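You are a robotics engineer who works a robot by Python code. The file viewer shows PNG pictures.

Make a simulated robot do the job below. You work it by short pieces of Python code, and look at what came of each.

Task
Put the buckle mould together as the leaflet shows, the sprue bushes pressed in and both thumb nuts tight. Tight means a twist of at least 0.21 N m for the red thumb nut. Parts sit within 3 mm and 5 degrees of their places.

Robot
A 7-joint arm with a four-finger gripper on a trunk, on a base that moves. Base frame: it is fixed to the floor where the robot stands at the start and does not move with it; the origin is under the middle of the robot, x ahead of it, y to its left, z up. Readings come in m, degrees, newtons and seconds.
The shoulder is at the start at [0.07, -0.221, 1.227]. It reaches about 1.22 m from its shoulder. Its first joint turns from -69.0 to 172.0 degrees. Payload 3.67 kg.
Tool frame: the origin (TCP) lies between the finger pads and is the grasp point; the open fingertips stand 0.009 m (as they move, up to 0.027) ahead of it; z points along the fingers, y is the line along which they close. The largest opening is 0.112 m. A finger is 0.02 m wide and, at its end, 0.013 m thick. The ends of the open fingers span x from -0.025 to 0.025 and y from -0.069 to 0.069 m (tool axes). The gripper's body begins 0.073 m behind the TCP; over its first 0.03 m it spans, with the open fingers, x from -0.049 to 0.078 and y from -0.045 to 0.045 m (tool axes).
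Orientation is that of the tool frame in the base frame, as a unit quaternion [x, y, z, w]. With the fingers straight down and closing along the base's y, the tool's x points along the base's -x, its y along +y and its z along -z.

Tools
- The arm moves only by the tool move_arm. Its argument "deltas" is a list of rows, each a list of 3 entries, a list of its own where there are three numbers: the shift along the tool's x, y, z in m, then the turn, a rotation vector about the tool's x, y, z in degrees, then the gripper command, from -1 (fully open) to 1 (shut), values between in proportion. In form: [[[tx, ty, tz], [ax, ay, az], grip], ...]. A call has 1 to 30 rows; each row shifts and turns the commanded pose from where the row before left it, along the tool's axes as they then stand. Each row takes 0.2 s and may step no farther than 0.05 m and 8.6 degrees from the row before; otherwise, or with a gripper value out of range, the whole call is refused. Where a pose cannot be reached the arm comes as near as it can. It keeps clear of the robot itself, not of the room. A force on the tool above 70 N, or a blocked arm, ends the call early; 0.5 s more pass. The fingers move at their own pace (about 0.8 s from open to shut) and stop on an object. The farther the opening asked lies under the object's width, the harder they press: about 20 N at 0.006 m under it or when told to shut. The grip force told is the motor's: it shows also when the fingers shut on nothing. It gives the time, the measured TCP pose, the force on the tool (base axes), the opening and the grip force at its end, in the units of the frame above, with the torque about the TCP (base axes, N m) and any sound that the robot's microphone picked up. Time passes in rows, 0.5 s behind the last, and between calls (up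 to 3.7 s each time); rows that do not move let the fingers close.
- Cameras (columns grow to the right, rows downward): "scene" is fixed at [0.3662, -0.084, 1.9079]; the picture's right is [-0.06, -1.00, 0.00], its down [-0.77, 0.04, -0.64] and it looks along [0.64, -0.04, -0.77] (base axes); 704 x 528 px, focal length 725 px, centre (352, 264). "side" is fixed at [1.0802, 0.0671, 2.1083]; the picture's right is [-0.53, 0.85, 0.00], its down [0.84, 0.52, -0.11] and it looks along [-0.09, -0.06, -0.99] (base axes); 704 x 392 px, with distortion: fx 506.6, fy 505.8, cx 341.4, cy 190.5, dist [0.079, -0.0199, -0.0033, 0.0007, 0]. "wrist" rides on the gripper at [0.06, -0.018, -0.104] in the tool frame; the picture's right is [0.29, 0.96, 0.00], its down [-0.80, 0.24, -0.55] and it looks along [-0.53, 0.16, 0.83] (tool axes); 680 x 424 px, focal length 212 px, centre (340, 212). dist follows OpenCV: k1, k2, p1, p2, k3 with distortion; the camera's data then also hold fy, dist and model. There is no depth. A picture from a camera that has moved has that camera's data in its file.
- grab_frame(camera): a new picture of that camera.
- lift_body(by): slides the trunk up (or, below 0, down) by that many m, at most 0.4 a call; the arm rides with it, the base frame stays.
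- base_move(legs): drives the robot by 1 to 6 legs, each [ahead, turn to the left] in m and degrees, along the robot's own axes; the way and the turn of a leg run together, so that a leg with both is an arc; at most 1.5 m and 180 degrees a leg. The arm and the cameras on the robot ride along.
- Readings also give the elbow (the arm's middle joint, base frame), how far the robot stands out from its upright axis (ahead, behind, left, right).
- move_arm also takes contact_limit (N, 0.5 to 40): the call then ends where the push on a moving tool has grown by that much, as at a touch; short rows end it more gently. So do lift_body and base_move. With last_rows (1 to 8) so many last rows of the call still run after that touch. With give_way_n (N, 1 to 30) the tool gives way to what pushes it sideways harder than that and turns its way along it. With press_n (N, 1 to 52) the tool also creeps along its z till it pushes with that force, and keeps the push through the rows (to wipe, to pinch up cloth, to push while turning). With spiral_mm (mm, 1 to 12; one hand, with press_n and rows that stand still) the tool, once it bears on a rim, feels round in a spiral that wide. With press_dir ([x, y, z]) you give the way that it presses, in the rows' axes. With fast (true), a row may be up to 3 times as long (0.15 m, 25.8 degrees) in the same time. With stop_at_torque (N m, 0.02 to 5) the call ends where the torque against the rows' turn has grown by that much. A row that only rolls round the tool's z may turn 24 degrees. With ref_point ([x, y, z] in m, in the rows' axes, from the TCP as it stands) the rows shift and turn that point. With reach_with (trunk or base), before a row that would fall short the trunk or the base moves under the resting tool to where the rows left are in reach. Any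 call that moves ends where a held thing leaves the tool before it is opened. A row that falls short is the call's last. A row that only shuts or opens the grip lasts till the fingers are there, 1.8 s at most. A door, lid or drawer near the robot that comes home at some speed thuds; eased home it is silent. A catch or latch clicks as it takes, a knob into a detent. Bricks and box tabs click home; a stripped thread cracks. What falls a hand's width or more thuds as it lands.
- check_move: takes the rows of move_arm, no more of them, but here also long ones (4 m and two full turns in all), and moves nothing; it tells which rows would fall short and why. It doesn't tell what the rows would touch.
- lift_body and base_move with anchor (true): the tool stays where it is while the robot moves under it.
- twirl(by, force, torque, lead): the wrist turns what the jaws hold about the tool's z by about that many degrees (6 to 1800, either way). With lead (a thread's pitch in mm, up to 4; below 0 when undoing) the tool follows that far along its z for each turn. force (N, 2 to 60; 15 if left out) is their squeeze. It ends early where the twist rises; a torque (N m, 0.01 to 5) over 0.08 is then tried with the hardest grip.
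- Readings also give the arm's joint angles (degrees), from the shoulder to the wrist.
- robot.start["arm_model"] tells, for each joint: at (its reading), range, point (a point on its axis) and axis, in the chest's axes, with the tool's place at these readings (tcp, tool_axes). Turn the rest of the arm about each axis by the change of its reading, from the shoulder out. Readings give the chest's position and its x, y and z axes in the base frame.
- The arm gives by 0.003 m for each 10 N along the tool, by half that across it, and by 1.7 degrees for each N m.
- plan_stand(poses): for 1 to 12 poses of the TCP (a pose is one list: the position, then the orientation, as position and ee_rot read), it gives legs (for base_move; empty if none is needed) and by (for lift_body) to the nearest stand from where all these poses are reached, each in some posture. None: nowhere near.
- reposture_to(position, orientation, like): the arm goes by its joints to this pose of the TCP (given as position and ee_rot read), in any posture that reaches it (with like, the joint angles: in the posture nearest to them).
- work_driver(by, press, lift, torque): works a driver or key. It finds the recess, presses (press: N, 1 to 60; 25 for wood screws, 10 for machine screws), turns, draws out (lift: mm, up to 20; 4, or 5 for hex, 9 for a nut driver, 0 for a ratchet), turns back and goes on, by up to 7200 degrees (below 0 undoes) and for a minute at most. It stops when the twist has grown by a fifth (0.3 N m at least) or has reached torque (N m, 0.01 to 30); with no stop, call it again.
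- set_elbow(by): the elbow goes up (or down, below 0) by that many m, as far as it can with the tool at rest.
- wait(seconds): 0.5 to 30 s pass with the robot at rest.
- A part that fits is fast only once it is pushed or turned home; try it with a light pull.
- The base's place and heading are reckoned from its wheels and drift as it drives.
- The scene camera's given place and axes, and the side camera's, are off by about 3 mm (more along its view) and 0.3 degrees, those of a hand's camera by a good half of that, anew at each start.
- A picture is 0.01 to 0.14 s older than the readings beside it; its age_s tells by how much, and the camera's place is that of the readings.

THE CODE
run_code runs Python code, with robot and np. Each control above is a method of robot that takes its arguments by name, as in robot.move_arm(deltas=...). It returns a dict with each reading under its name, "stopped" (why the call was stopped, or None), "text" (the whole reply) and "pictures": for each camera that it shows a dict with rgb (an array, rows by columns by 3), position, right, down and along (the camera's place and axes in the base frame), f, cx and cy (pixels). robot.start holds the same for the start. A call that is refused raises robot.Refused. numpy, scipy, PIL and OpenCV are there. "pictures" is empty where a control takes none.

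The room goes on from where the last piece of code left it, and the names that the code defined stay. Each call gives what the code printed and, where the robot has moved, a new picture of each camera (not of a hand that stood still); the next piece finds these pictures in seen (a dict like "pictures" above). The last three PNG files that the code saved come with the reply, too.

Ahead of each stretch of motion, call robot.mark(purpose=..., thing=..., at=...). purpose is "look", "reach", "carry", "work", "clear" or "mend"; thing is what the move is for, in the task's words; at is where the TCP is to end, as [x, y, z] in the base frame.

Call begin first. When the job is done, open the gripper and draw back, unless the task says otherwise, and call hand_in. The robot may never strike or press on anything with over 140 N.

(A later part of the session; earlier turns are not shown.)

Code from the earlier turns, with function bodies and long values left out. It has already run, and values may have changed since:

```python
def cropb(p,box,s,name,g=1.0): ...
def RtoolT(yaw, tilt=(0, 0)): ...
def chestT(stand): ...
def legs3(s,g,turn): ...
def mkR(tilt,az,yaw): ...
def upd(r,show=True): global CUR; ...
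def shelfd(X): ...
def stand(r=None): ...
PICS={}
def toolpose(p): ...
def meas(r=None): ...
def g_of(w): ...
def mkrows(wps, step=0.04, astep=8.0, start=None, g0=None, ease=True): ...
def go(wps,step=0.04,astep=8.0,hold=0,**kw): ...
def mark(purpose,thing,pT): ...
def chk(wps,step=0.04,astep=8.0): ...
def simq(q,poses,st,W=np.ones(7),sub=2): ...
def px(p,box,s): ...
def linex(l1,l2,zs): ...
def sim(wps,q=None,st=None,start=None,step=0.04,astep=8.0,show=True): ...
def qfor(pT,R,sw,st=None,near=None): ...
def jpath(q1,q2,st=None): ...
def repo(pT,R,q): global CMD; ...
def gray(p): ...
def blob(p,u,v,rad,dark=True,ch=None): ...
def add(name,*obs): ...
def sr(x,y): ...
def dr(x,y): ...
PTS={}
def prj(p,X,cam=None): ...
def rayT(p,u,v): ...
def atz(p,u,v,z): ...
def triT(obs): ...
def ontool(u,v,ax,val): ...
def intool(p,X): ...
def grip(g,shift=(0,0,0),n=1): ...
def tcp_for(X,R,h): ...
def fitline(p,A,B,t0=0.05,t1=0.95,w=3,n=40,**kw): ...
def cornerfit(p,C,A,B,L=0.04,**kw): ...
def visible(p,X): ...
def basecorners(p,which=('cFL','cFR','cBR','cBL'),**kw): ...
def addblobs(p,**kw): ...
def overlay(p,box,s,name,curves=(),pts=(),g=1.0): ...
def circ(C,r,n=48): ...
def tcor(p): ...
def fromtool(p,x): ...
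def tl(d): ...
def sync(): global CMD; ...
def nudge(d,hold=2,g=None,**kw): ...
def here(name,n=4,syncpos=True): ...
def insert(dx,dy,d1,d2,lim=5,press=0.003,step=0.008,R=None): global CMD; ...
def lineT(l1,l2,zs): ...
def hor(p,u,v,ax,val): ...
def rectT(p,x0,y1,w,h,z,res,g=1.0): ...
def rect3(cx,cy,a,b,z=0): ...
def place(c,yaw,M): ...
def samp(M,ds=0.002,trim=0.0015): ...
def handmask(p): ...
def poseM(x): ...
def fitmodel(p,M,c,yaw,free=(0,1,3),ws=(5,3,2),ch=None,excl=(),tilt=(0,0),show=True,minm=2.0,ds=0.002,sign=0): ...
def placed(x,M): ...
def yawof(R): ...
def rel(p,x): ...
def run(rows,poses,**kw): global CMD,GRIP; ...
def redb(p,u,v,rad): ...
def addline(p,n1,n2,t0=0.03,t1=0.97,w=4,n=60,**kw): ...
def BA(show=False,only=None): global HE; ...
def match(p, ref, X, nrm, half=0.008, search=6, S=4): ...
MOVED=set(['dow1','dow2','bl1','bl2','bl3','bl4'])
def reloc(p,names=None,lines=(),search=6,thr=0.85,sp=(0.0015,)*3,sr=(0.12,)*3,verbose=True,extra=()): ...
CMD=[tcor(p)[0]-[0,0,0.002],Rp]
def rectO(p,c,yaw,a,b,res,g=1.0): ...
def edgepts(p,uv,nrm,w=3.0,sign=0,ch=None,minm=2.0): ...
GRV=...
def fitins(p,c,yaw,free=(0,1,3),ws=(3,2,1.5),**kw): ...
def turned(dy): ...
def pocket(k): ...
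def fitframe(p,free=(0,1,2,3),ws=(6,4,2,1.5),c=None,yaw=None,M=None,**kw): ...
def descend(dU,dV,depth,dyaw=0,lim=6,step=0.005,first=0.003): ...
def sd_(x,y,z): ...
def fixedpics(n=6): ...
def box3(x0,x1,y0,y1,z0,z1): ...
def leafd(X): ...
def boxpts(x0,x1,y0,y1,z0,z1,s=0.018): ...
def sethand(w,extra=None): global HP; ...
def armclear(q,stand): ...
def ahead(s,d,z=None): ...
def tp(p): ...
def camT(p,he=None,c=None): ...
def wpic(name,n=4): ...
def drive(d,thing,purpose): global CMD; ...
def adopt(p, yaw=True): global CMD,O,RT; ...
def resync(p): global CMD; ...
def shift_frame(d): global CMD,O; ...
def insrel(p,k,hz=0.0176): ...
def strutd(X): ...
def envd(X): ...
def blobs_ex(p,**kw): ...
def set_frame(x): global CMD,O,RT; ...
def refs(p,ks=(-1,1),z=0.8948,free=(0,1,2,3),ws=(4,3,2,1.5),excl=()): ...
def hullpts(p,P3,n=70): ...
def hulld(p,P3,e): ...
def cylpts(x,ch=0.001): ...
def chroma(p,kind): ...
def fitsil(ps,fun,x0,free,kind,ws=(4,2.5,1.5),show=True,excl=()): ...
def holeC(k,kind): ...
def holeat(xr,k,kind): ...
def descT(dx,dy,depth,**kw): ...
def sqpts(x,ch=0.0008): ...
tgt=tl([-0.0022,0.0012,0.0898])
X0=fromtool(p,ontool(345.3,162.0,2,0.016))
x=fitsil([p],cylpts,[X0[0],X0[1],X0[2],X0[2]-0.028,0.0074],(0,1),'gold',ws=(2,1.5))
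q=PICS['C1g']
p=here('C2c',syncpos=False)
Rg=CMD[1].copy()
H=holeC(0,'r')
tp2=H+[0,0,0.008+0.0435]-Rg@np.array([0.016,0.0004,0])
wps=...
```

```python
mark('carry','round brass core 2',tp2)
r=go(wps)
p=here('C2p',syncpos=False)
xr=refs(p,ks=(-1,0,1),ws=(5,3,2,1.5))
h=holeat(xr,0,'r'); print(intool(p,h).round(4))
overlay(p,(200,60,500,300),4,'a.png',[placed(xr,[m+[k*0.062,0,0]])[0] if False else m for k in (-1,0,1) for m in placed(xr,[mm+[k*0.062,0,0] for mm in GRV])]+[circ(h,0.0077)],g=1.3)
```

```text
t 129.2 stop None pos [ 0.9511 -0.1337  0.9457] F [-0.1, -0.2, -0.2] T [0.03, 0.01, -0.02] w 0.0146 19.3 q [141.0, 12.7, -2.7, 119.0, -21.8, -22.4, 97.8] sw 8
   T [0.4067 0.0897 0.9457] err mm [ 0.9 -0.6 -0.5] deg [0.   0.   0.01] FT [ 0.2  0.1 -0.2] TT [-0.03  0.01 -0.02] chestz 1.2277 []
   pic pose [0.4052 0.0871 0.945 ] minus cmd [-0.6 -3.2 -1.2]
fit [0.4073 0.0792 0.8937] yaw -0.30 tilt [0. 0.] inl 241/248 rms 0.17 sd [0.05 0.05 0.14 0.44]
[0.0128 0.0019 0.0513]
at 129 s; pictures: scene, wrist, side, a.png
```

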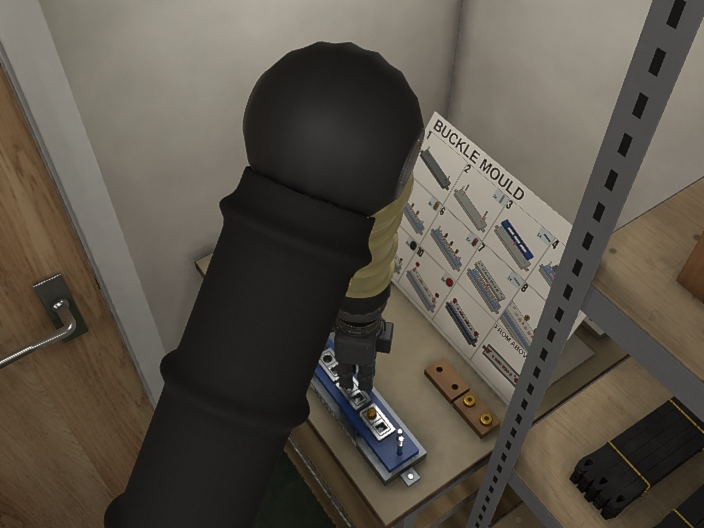

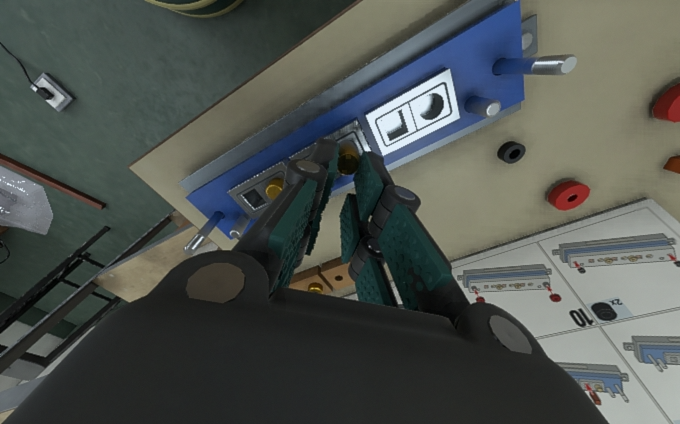

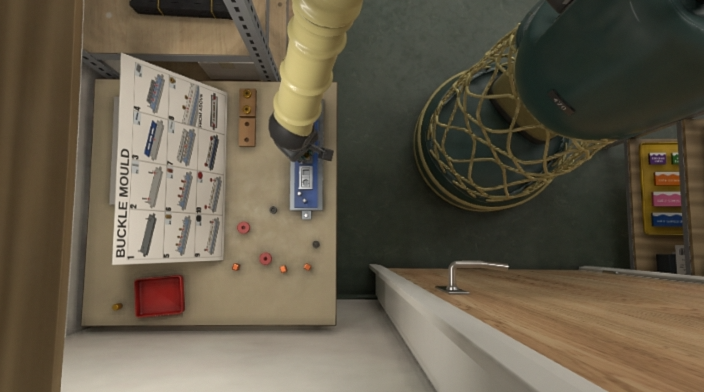

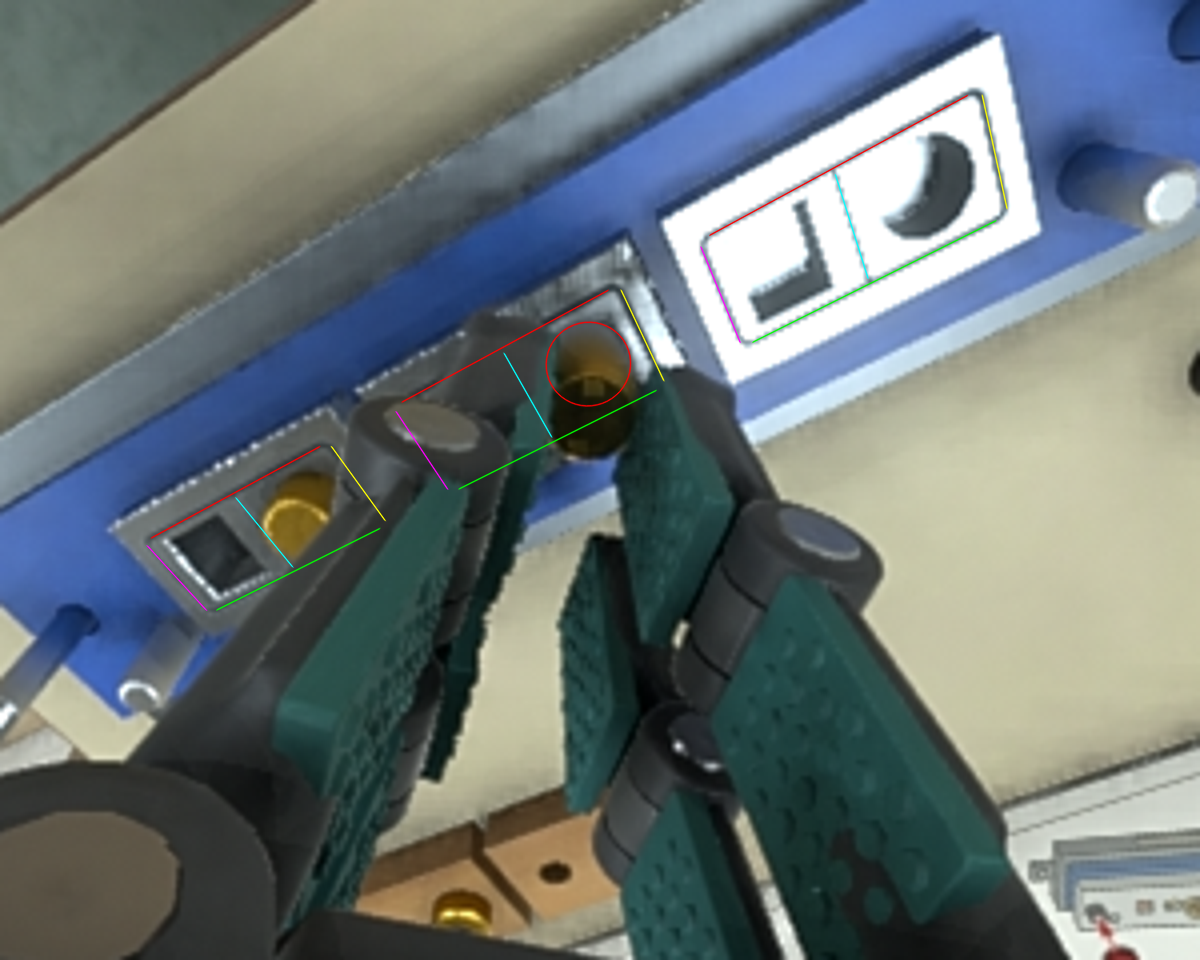

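```python
mark('carry','round brass core 2',tl([-0.0028,0.0013,0.026]))
r=descT(-0.0028,0.0013,0.026,lim=5)
p=here('C2i',syncpos=False)
xr=refs(p,ks=(-1,0,1),ws=(5,3,2,1.5))
h=holeat(xr,0,'r'); print(intool(p,h).round(4))
overlay(p,(200,60,500,300),4,'a.png',[m for k in (-1,0,1) for m in placed(xr,[mm+[k*0.062,0,0] for mm in GRV])]+[circ(h,0.0077)],g=1.3)
```

```text
t 131.4 stop stopped in row 7: the force on the tool changed by as much as was asked; the commanded pose now lies on the row's line, as far along as the tool got pos [ 0.953  -0.1368  0.9199] F [-0.1, -1.3, 1.5] T [0.0, 0.0, 0.01] w 0.0146 20.1 q [138.3, 12.6, -3.0, 118.3, -21.6, -20.3, 97.4] sw 7
   T [0.4067 0.0934 0.9199] err mm [-0.1  0.1 -0.3] deg [-0.13  0.1   0.01] FT [0.8 1.  1.5] TT [0.   0.   0.01] chestz 1.2277 []
   went down 25.8 mm
   pic pose [0.4069 0.0921 0.9208] minus cmd [ 0.  -1.2  0.4]
fit [0.4078 0.0808 0.894 ] yaw -0.30 tilt [0. 0.] inl 234/245 rms 0.19 sd [0.05 0.04 0.09 0.4 ]
[0.0161 0.0004 0.0269]
at 131 s; pictures: scene, wrist, side, a.png
```

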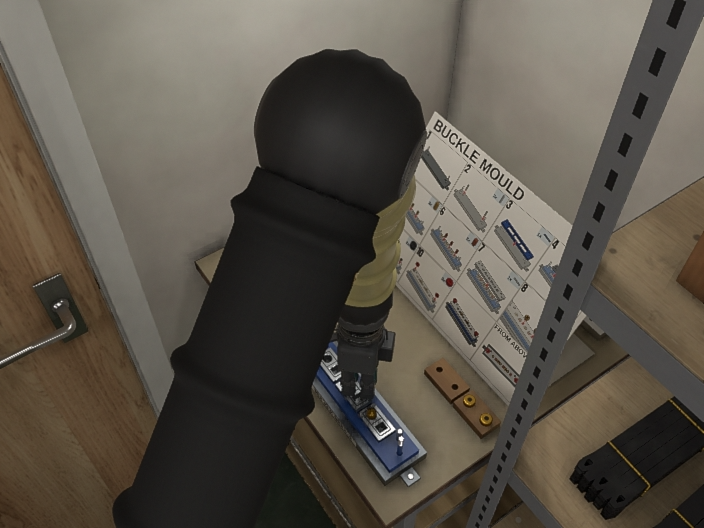

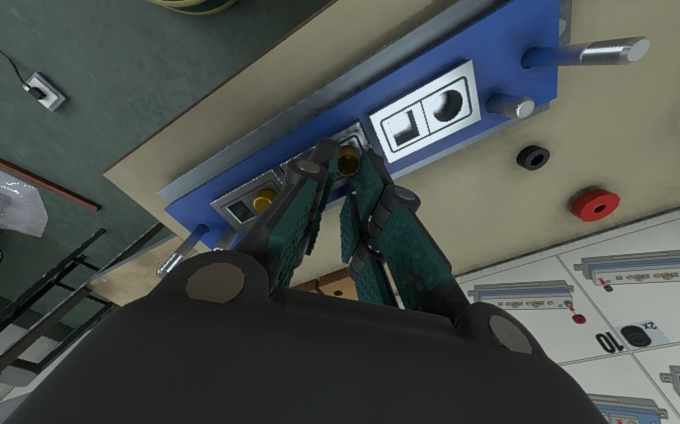

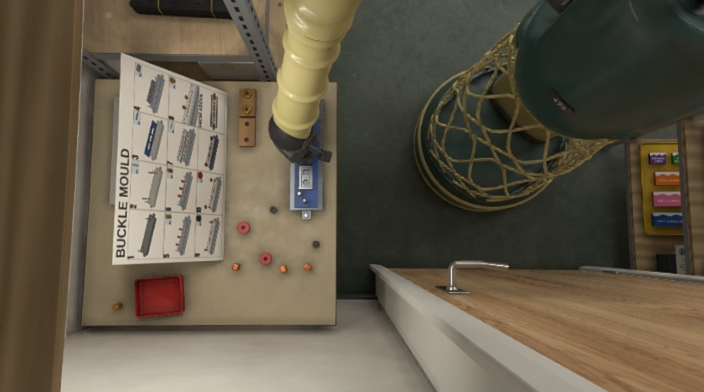

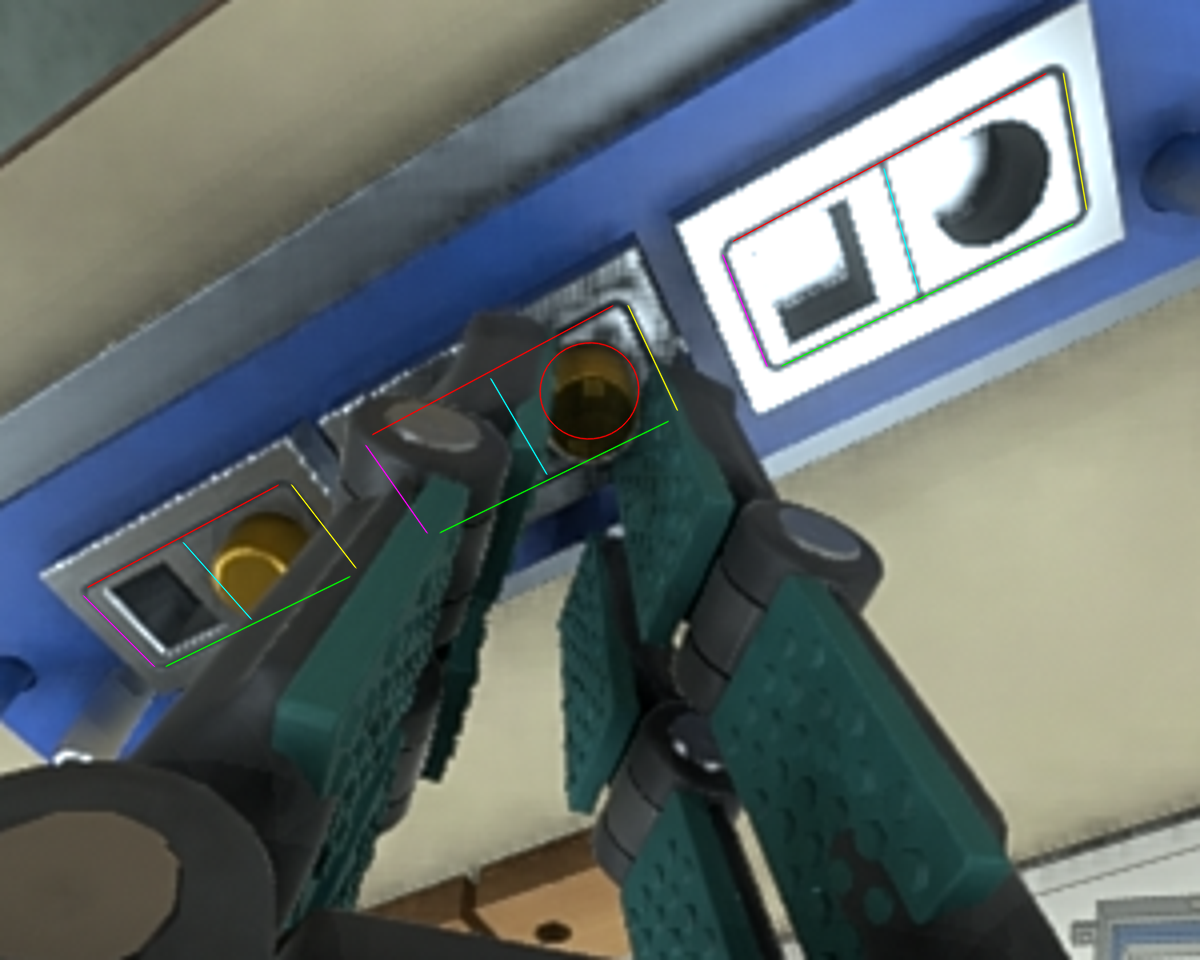

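```python
q=PICS['C1i']; xq=refs(q,ks=(-1,0,1),ws=(5,3,2,1.5)); print(intool(q,holeat(xq,1,'r')).round(4))
q=PICS['C1d']; xq=refs(q,ks=(-1,0,1),ws=(5,3,2,1.5)); print(intool(q,holeat(xq,1,'r')).round(4))
# seated height of core1 in this picture
h1=holeat(xr,1,'r')
overlay(p,(230,170,310,230),12,'a.png',[circ(h1+[0,0,0.010],0.0074),circ(h1,0.0074)],g=1.3)
cropb(PICS['C1i'],(290,110,410,210),8,'b.png',1.8); cropb(p,(290,110,410,210),8,'c.png',1.8)
print(PICS['C1i']['rd']['force'])
```

```text
fit [0.4081 0.0815 0.8947] yaw -0.33 tilt [0. 0.] inl 252/269 rms 0.15 sd [0.05 0.03 0.1  0.45]
[0.0157 0.0002 0.0254]
fit [0.4071 0.081  0.8946] yaw -0.30 tilt [0. 0.] inl 296/296 rms 0.13 sd [0.06 0.04 0.14 0.64]
[ 0.0157 -0.0001  0.0818]
[-0.9, -0.2, 1.3]
at 131 s; pictures: a.png, b.png, c.png
```

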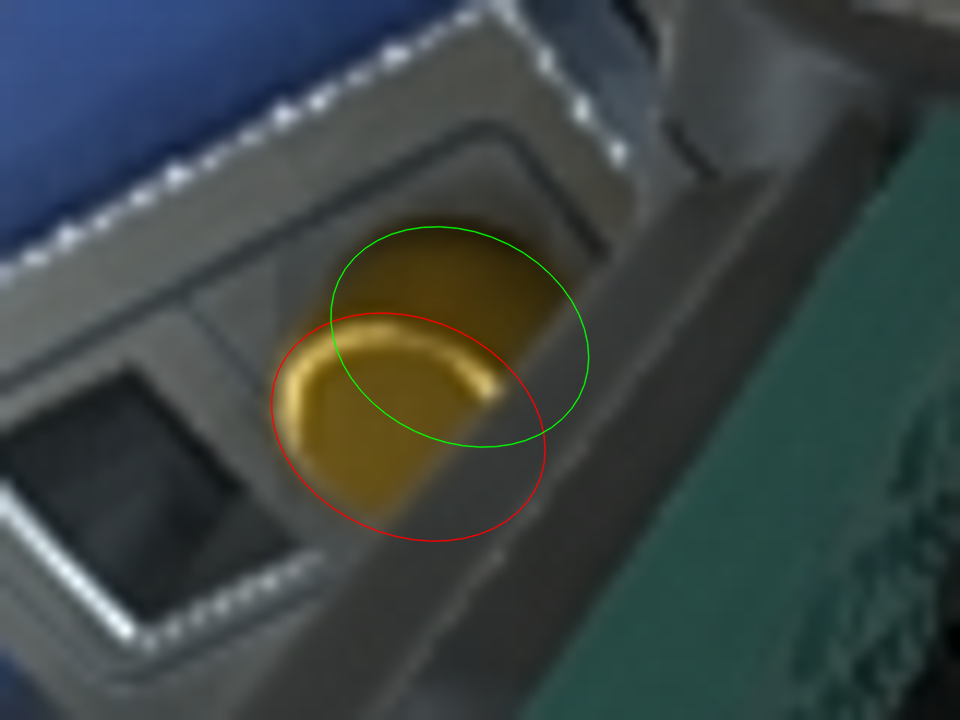

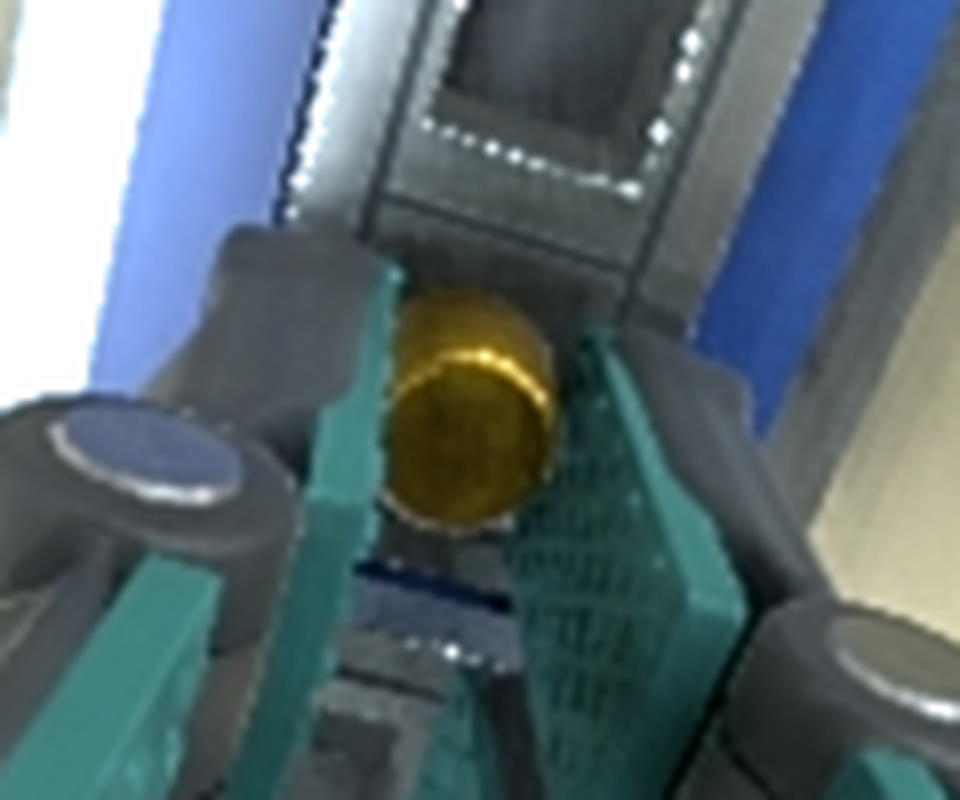

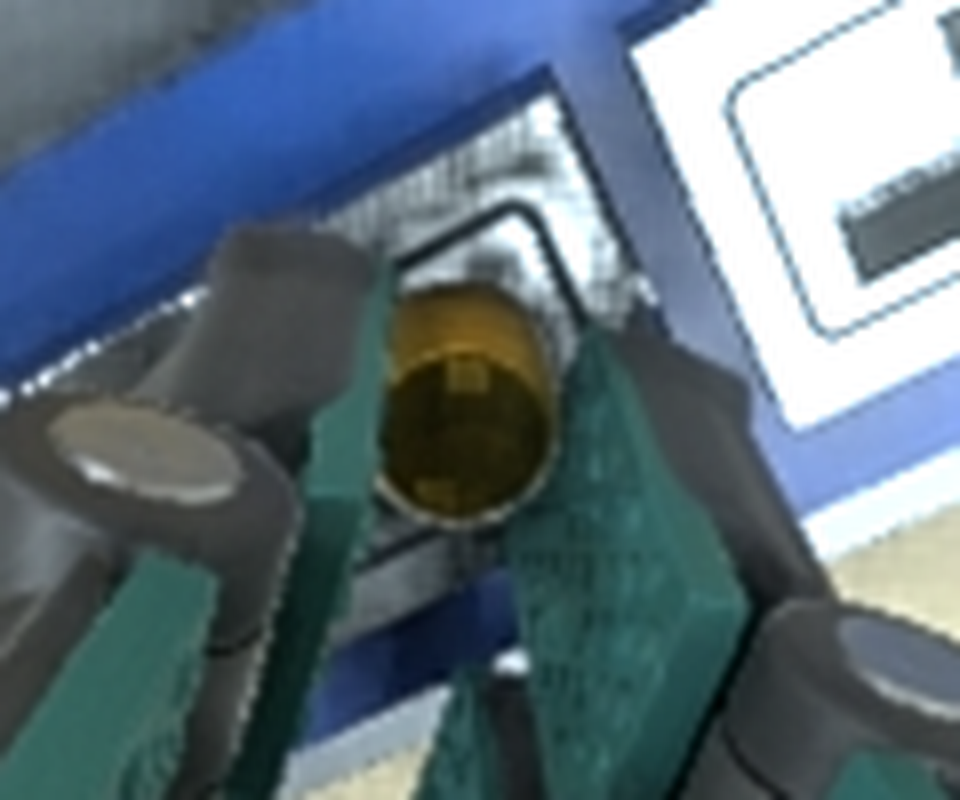

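```python
sethand(0.026)
sF=stand(); print(sF)
for yw in (225,235,245):
    R1=RtoolT(yw)
    w1=[(CMD[0]+[0,0,0.04],),(CMD[0]+[-0.04,-0.005,0.07],),(np.array([0.225,0.045,0.99]),R1)]
    q1=sim(w1)
    sB=ahead(sF,0.23)
    for y2 in (235,250,265):
        R2=RtoolT(y2); tc=np.array([0.0355,0.524,0.8955])-R2@[0.016,0,0]
        print(yw,y2,end=' ')
        q2=sim([(np.array([0.058,0.33,0.965]),),(np.array([0.056,0.46,0.955]),R2),(tc+[0,0,0.05],),(tc,)],q=q1,st=sB)
```

```text
(np.float64(0.6033271042701092), np.float64(-0.5863703916275406), np.float64(132.6664060505725), np.float64(1.2277000000000002))
sim n=7 arm 135 rack hand 118 door lim 25 sw 7 [139.   2.   9. 107. -14. -33. 105.]
225 235 sim n=11 arm 23 leaf hand 21 lw lim 25 sw 16 [109.  15.  11.  55. -19. -56.  79.]
225 250 sim n=11 arm 22 leaf hand 19 lw lim 25 sw 19 [108.  16.  15.  54. -23. -57.  65.]
225 265 sim n=13 arm 22 leaf hand 21 lw lim 25 sw 23 [107.  17.  19.  53. -27. -58.  52.]
sim n=7 arm 135 rack hand 122 door lim 25 sw 10 [138.   3.  11. 107. -18. -34.  99.]
235 235 sim n=11 arm 23 leaf hand 21 lw lim 27 sw 16 [109.  15.  12.  55. -19. -56.  79.]
235 250 sim n=11 arm 22 leaf hand 19 lw lim 27 sw 20 [108.  16.  15.  54. -24. -57.  66.]
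235 265 sim n=12 arm 22 leaf hand 21 lw lim 27 sw 23 [107.  17.  19.  53. -28. -58.  52.]
sim n=7 arm 135 rack hand 122 door lim 25 sw 12 [138.   5.  13. 107. -22. -34.  92.]
245 235 sim n=11 arm 22 leaf hand 21 lw lim 29 sw 16 [109.  15.  12.  55. -20. -56.  79.]
245 250 sim n=11 arm 22 leaf hand 19 lw lim 29 sw 20 [108.  16.  16.  54. -24. -57.  66.]
245 265 sim n=11 arm 22 leaf hand 21 lw lim 29 sw 24 [107.  17.  19.  53. -28. -58.  52.]
at 131 s; pictures: none, as the robot has not moved
```

```python
R1=RtoolT(225)
w1=[(CMD[0]+[0,0,0.04],),(CMD[0]+[-0.04,-0.005,0.07],),(np.array([0.225,0.045,0.99]),R1)]
q1=sim(w1)
for y2 in (215,225,230):
    R2=RtoolT(y2); tc=np.array([0.0355,0.524,0.8955])-R2@[0.016,0,0]
    q2=sim([(np.array([0.058,0.33,0.965]),),(np.array([0.056,0.46,0.955]),R2),(tc+[0,0,0.05],)],q=q1,st=sB)
    q2=sim([(tc,)],q=q2,st=sB)
    q3=sim([(tc+[0.003,-0.01,0.05],),(np.array([0.056,0.46,0.96]),),(np.array([0.07,0.21,0.992]),)],q=q2,st=sB)
    Rp=RtoolT(197); t3=holeC(-1,'r')+[0,0,0.0515]-Rp@[0.016,0,0]
    q4=sim([(t3+[-0.03,0,0.044],Rp),(t3+[-0.005,0,0.025],),(t3,)],q=q3,st=sF)
    print()
```

```text
sim n=7 arm 135 rack hand 118 door lim 25 sw 7 [139.   2.   9. 107. -14. -33. 105.]
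sim n=10 arm 36 lw hand 10 lw lim 25 sw 11 [114.  12.   6.  58. -13. -57.  96.]
sim n=2 arm 24 leaf hand 10 lw lim 35 sw 10 [110.  12.   6.  57. -13. -54.  96.]
sim n=11 arm 36 leaf hand 11 lw lim 23 sw 5 [139.  -0.   8. 107. -10. -33. 113.]
sim n=5 arm 174 door hand 127 door lim 24 sw 3 [139.   5.  -2. 115.  -7. -24. 118.]

sim n=10 arm 34 lw hand 17 lw lim 25 sw 13 [113.  14.   9.  57. -16. -57.  87.]
sim n=2 arm 23 leaf hand 17 lw lim 37 sw 13 [110.  14.   9.  56. -16. -55.  87.]
sim n=11 arm 35 lw hand 18 lw lim 25 sw 7 [139.   2.  10. 107. -14. -33. 106.]
sim n=6 arm 169 door hand 127 door lim 25 sw 3 [139.   5.  -2. 115.  -7. -24. 117.]

sim n=10 arm 33 lw hand 21 lw lim 25 sw 15 [113.  14.  10.  57. -17. -58.  83.]
sim n=2 arm 23 leaf hand 21 lw lim 37 sw 14 [109.  14.  10.  55. -17. -55.  83.]
sim n=11 arm 34 lw hand 22 lw lim 25 sw 8 [139.   2.  10. 107. -16. -33. 102.]
sim n=7 arm 167 door hand 127 door lim 25 sw 3 [139.   5.  -2. 115.  -7. -24. 117.]
at 131 s; pictures: none, as the robot has not moved
```

```python
mark('clear','round brass core 2',CMD[0]+[0,0,0.04])
r=grip(g_of(0.026),n=0)
R1=RtoolT(232)
mark('reach','round brass core 3',np.array([0.225,0.045,0.99]))
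r=go([(CMD[0]+[0,0,0.04],),(CMD[0]+[-0.04,-0.005,0.07],),(np.array([0.225,0.045,0.99]),R1)])
p=here('T6',syncpos=False)
xr=refs(p,ks=(-1,0,1),ws=(5,3,2,1.5))
overlay(p,(40,180,280,360),5,'a.png',[circ(holeat(xr,k,'r')+[0,0,0.010],0.0074) for k in (0,1)],g=1.2)
```

```text
t 132.1 stop None pos [ 0.9531 -0.1366  0.9201] F [-0.6, 0.6, 0.3] T [0.01, -0.01, 0.0] w 0.0262 0.1 q [138.3, 12.6, -2.9, 118.3, -21.6, -20.3, 97.4] sw 7
   T [0.4065 0.0933 0.9201] err mm [-0.3  0.  -0.3] deg [-0.13  0.1   0.01] FT [ 0.2 -0.8  0.3] TT [-0.    0.01  0.  ] chestz 1.2277 ['mean force: [0.13, 0.11, 0.2]']
t 134.0 stop None pos [ 1.0815 -0.0012  0.9925] F [-1.0, -0.2, 0.3] T [0.01, 0.02, 0.0] w 0.0262 0.1 q [138.8, 2.9, 10.5, 107.1, -17.0, -33.6, 101.3] sw 9
   T [0.2256 0.0475 0.9925] err mm [0.6 2.5 2.5] deg [ 0.23  0.04 -0.32] FT [ 1.  -0.4  0.3] TT [-0.02 -0.01  0.  ] chestz 1.228 []
   pic pose [0.2246 0.0442 0.9919] minus cmd [-0.4 -0.8  1.9]
fit [0.414  0.084  0.8926] yaw 0.18 tilt [0. 0.] inl 111/146 rms 0.27 sd [0.51 0.26 0.49 3.05]
at 134 s; pictures: scene, wrist, side, a.png
```

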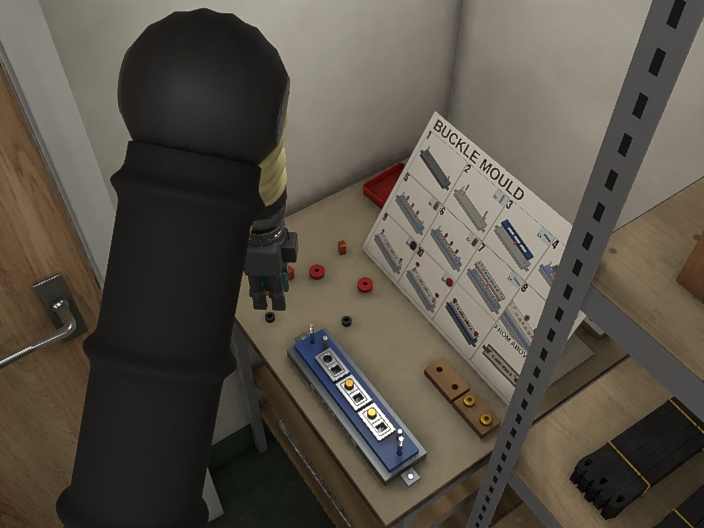

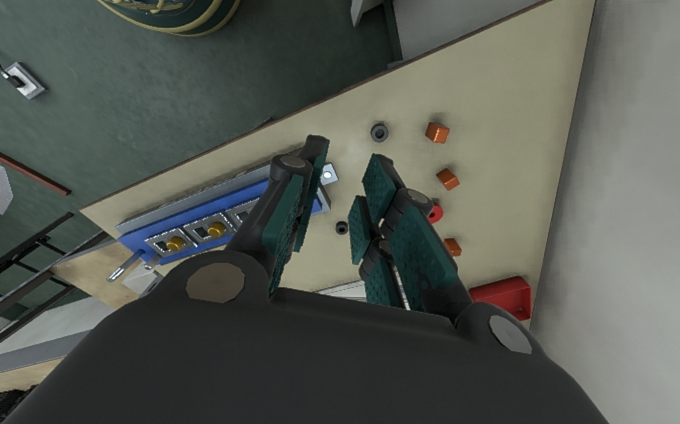

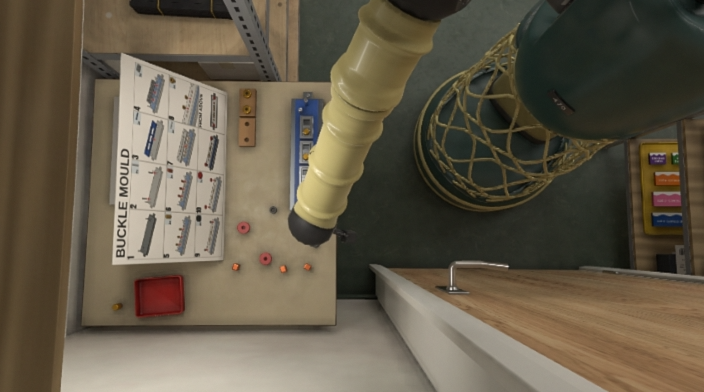

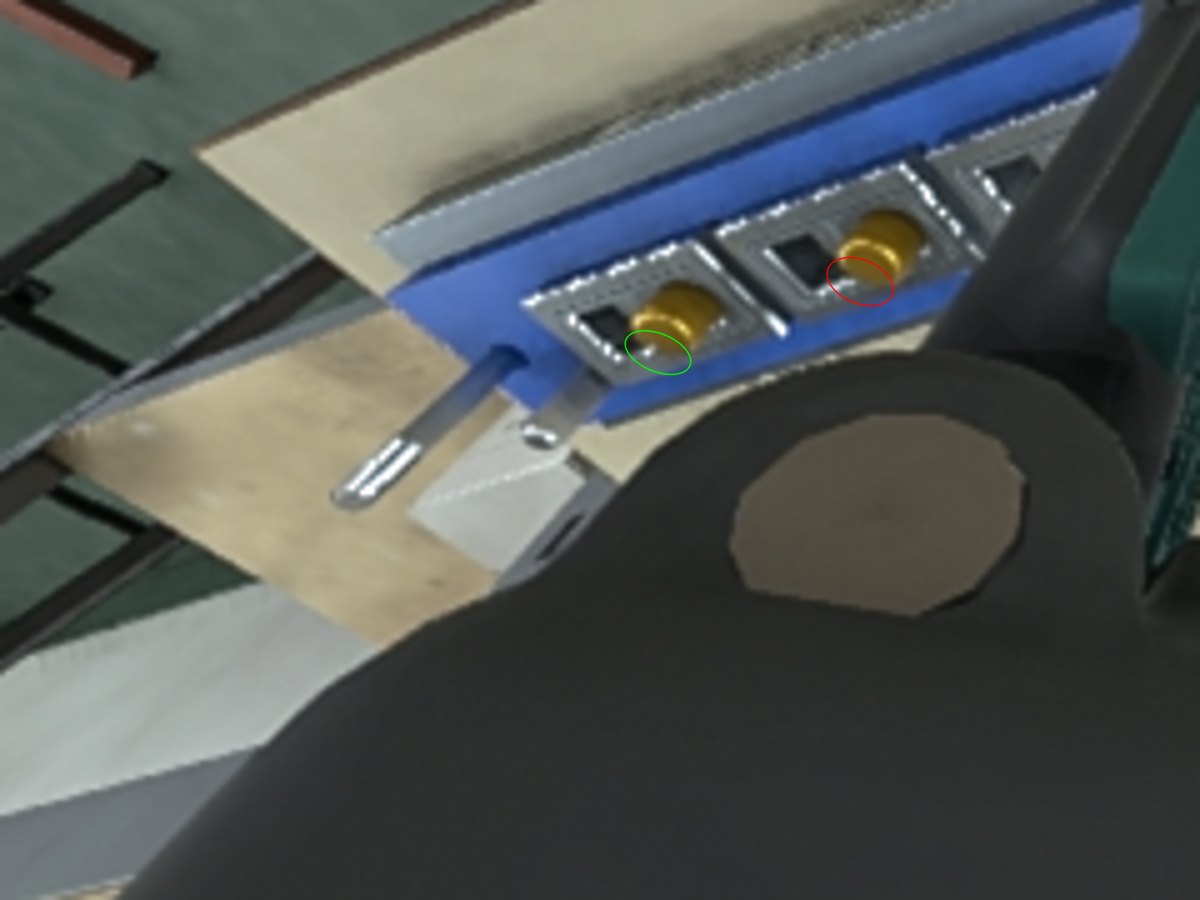

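```python
print(list(PTS.keys()))
MOVED|={k for k in PTS if k.startswith('i1') or k.startswith('core1') or k.startswith('core2')}
r=drive(0.23,'round brass core 3','reach')
p=here('T7',syncpos=False)
reloc(p,search=5,thr=0.8,sp=(.006,.006,.0015),sr=(.12,.12,.5),extra=blobs_ex(p,sp1=6,nut1=8,hole1=6),lines=[('cBL','cBR',.02,.4),('cFL','cBL',.03,.97)])
```

```text
['holeR', 'holeL', 'cFR', 'cFL', 'cBL', 'cBR', 'tab', 'tab2', 'hold', 'hold2', 'dow1', 'dow2', 'bush1', 'bush2', 'nut1', 'nut2', 'sp1', 'sp2', 'bl1', 'bl2', 'bl3', 'bl4', 'i1b', 'i1c', 'i1d', 'i1r', 'i1s', 'lf10', 'lfn', 'lfn2', 'core1', 'hole1', 'lfA', 'lfB', 'lfg1', 'lfg2', 'lfg0', 'lfc']
t 136.1 stop None pos [ 1.2982 -0.0581  0.9921] F [0.5, -0.7, 0.8] T [0.04, 0.07, 0.01] w 0.0262 0.1 q [138.8, 3.0, 10.5, 107.1, -17.0, -33.5, 101.2] sw 9
   stand [  0.4503  -0.4205 132.779    1.2284] []
   pic pose [0.0733 0.2105 0.992 ] minus cmd [2.3 0.4 2. ]
line cBL cBR 60 [-0.16 -0.24 -0.31 -0.39]
line cFL cBL 37 [-0.75 -0.66 -0.52 -0.43]
reloc [-2.6  2.   0.9] [-0.11  0.08  0.09] sd [0.36 0.38 0.62] sp1:0.4 nut1:0.1 hole1:0.2 nut1:0.2 nut2:0.1 hole1:0.4 lfg2:2.4 
   tool at [0.0708 0.2125 0.9929]
at 136 s; pictures: scene, wrist, side
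```

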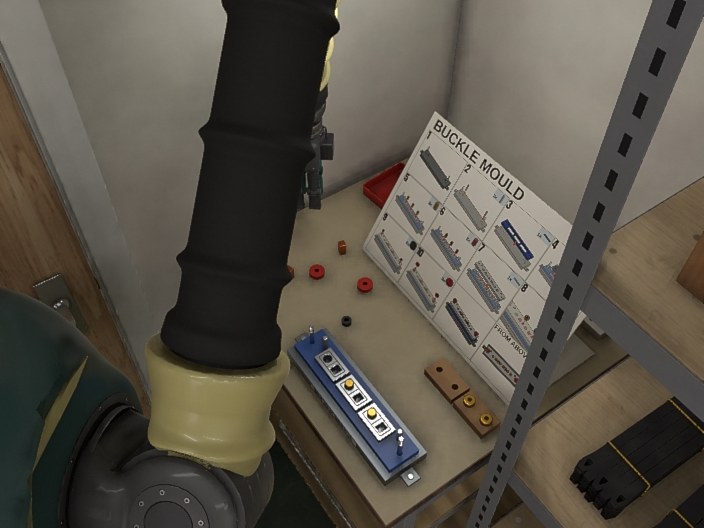

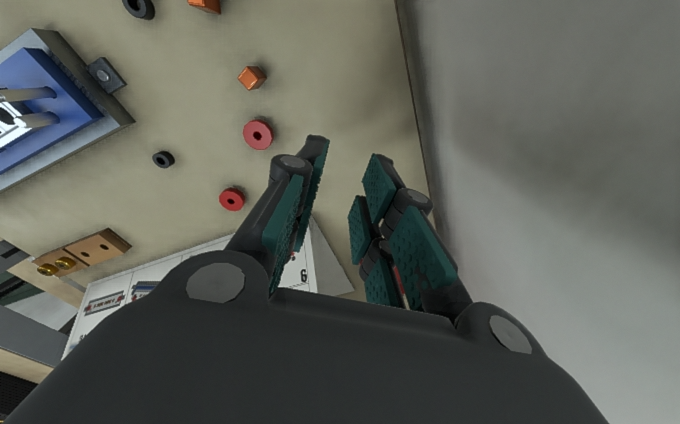

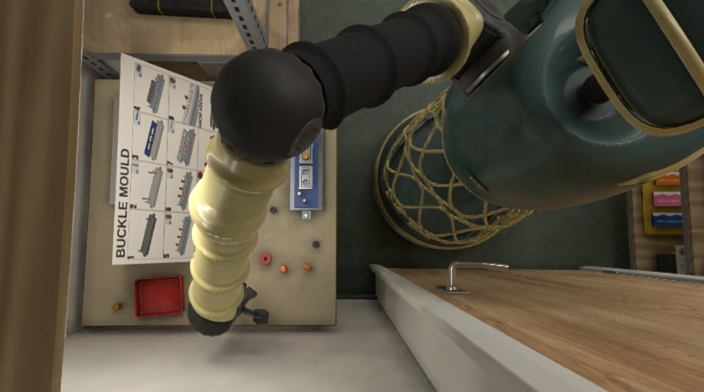

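```python
adopt(p); CMD[0]=tcor(p)[0]
R2=RtoolT(232); tc=np.array([0.0355,0.524,0.8955])-R2@[0.016,0,0]
wps=[(np.array([0.058,0.33,0.965]),R2),(np.array([0.056,0.46,0.955]),),(tc+[0,0,0.05],)]
sim(wps)
mark('reach','round brass core 3',tc)
r=go(wps)
p=here('C3h',syncpos=False)
cropb(p,(290,90,410,210),8,'a.png',1.5)
```

```text
sim n=10 arm 33 lw hand 22 lw lim 27 sw 16 [113.  15.  11.  56. -19. -58.  82.]
t 139.3 stop None pos [ 1.4902 -0.3204  0.946 ] F [0.9, -0.2, 0.2] T [0.01, 0.01, -0.01] w 0.0262 0.2 q [113.2, 14.5, 10.3, 56.6, -18.2, -57.9, 81.5] sw 15
   T [0.0479 0.5378 0.946 ] err mm [2.5 1.2 0.5] deg [ 0.23  0.04 -0.15] FT [-0.7  0.6  0.2] TT [-0.01 -0.   -0.01] chestz 1.2267 []
   pic pose [0.048  0.5356 0.9456] minus cmd [ 2.6 -1.   0.1]
at 139 s; pictures: scene, wrist, side, a.png
```

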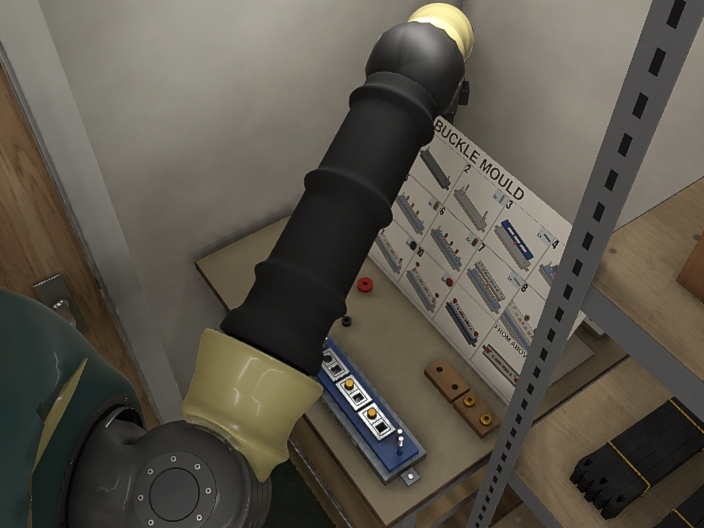

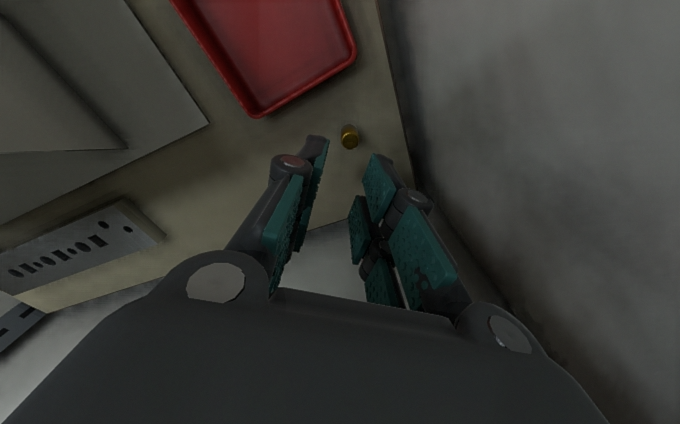

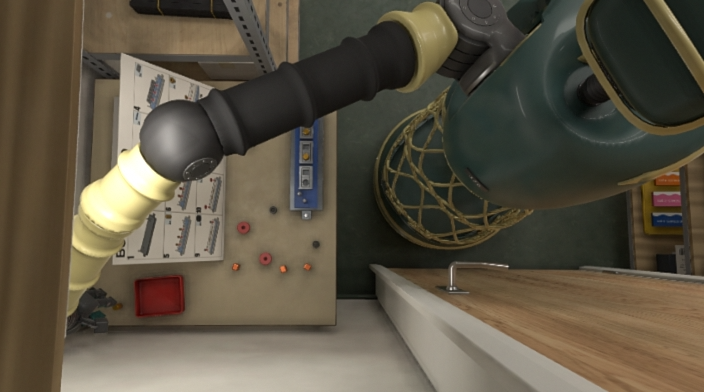

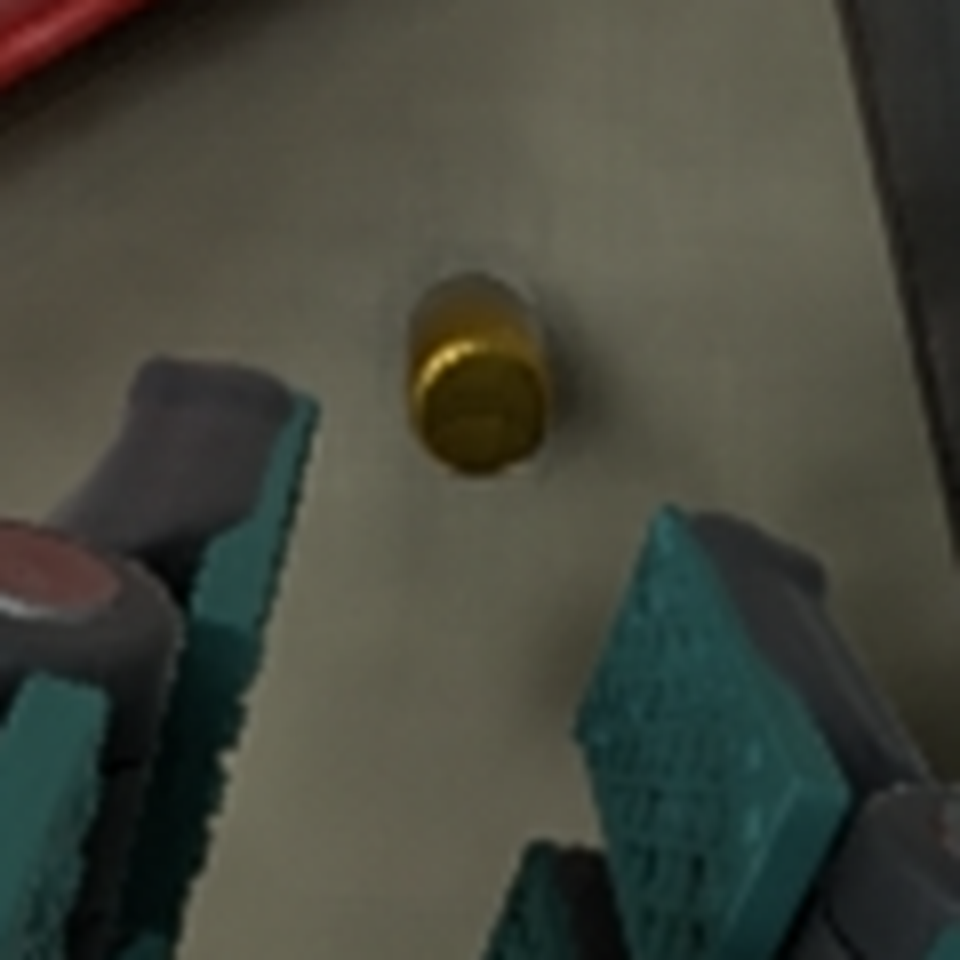

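```python
a=ontool(349.5,140.5,2,0.0662); print(a.round(4), fromtool(p,a).round(4))
d=np.array([(a[0]-0.016)*0.85,(a[1]-0.0002)*0.85,0.0503]); print(d)
sim([(tl(d),)])
r=go([(tl([d[0],d[1],0.015]),),(tl(d),)],step=0.025)
p=here('C3g',syncpos=False)
cropb(p,(290,110,410,210),8,'a.png',1.8)
```

```text
[0.0167 0.0035 0.0662] [0.035  0.5246 0.8793]
[0.0006 0.0028 0.0503]
sim n=2 arm 23 leaf hand 19 lw lim 37 sw 15 [109.  14.  11.  54. -18. -56.  81.]
t 140.4 stop None pos [ 1.4941 -0.3193  0.8938] F [-0.1, 0.0, 0.4] T [0.05, 0.01, 0.0] w 0.0262 0.0 q [108.8, 14.0, 10.2, 54.2, -17.4, -55.8, 80.9] sw 14
   T [0.044  0.5389 0.8938] err mm [ 1.2  1.1 -1.4] deg [ 0.11  0.02 -0.15] FT [ 0.1 -0.1  0.4] TT [-0.05  0.02  0.  ] chestz 1.2267 []
   pic pose [0.0431 0.5381 0.8943] minus cmd [ 0.4  0.3 -0.9]
at 140 s; pictures: scene, wrist, side, a.png
```

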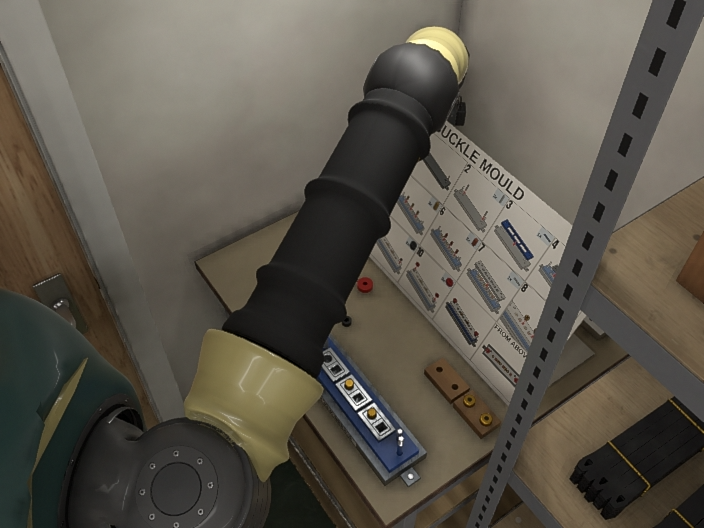

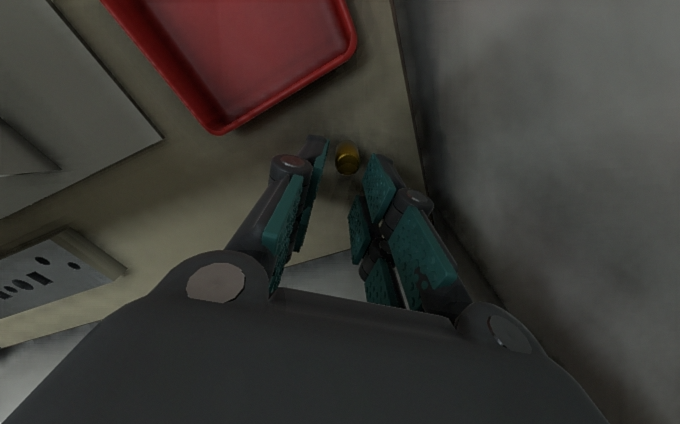

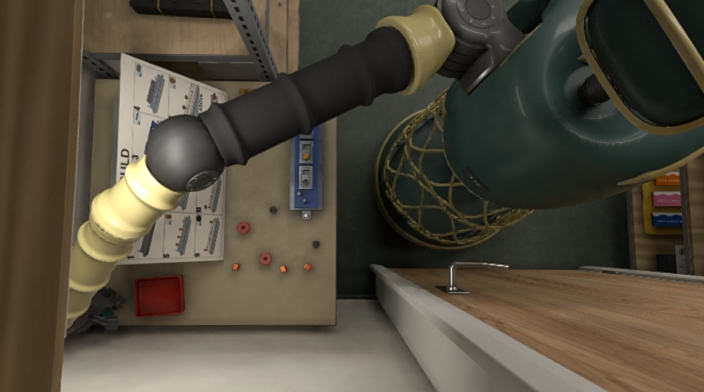

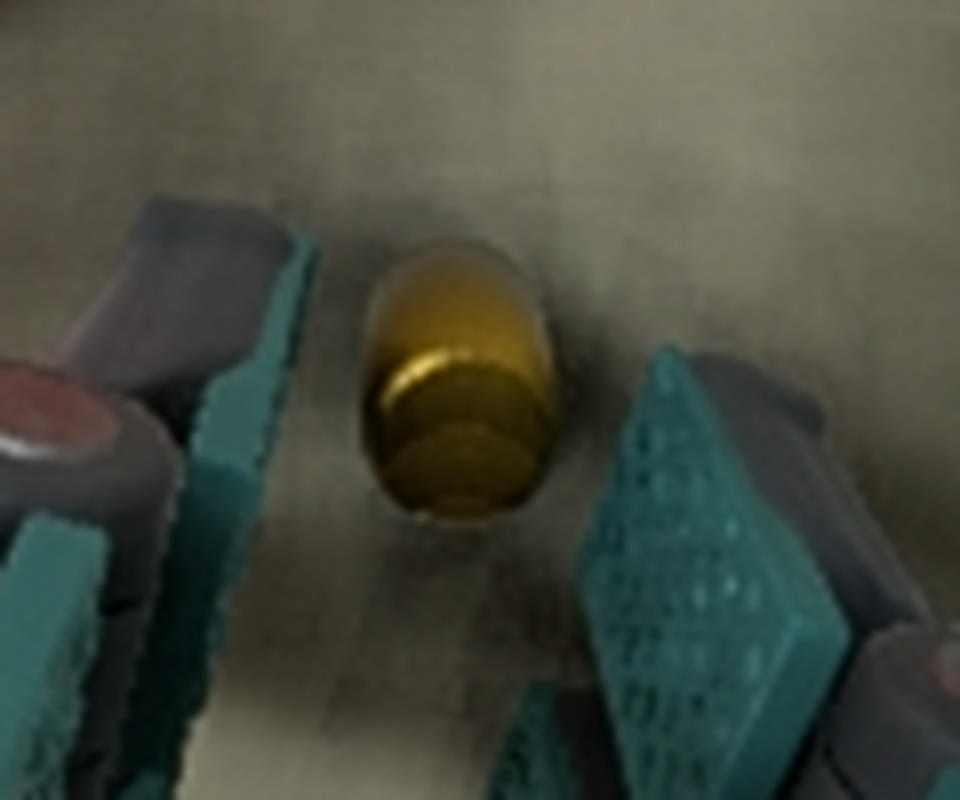

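```python
r=grip(1.0,n=1)
p=here('C3c',syncpos=False); cropb(p,(290,110,410,210),8,'a.png',1.8)
assert 0.0135<r['gripper_width']<0.0165
wps=[(CMD[0]+[0.002,-0.002,0.03],),(CMD[0]+[0.006,-0.02,0.056],),(np.array([0.056,0.46,0.962]),),(np.array([0.058,0.33,0.972]),),(np.array([0.07,0.21,0.992]),)]
sim(wps)
mark('carry','round brass core 3',wps[-1][0])
r=go(wps)
p=here('T8',syncpos=False); cropb(p,(290,110,410,210),8,'b.png',1.5)
```

```text
t 141.2 stop None pos [ 1.492  -0.3197  0.8956] F [-0.3, 0.1, -0.3] T [-0.01, -0.01, -0.01] w 0.0148 20.1 q [109.0, 14.1, 10.2, 54.4, -17.4, -55.7, 80.9] sw 14
   T [0.046  0.5381 0.8956] err mm [3.2 0.3 0.4] deg [ 0.13 -0.09 -0.07] FT [ 0.2 -0.2 -0.3] TT [ 0.01  0.   -0.01] chestz 1.2267 ['mean force: [-0.1, 0.37, 0.01]']
   pic pose [0.0442 0.5364 0.8948] minus cmd [ 1.4 -1.4 -0.4]
sim n=11 arm 33 lw hand 22 lw lim 25 sw 8 [139.   2.  10. 107. -16. -33. 101.]
t 143.9 stop None pos [ 1.2977 -0.0549  0.9934] F [0.2, -0.3, -1.7] T [-0.03, -0.01, -0.01] w 0.0148 20.1 q [139.0, 2.4, 10.4, 107.1, -16.0, -33.5, 100.7] sw 9
   T [0.0691 0.2105 0.9934] err mm [-0.9  0.5  1.4] deg [ 0.15 -0.21 -0.07] FT [-0.   0.4 -1.7] TT [ 0.03 -0.01 -0.01] chestz 1.2268 []
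   pic pose [0.0687 0.2089 0.9937] minus cmd [-1.3 -1.1  1.7]
at 144 s; pictures: scene, wrist, side, a.png, b.png
```

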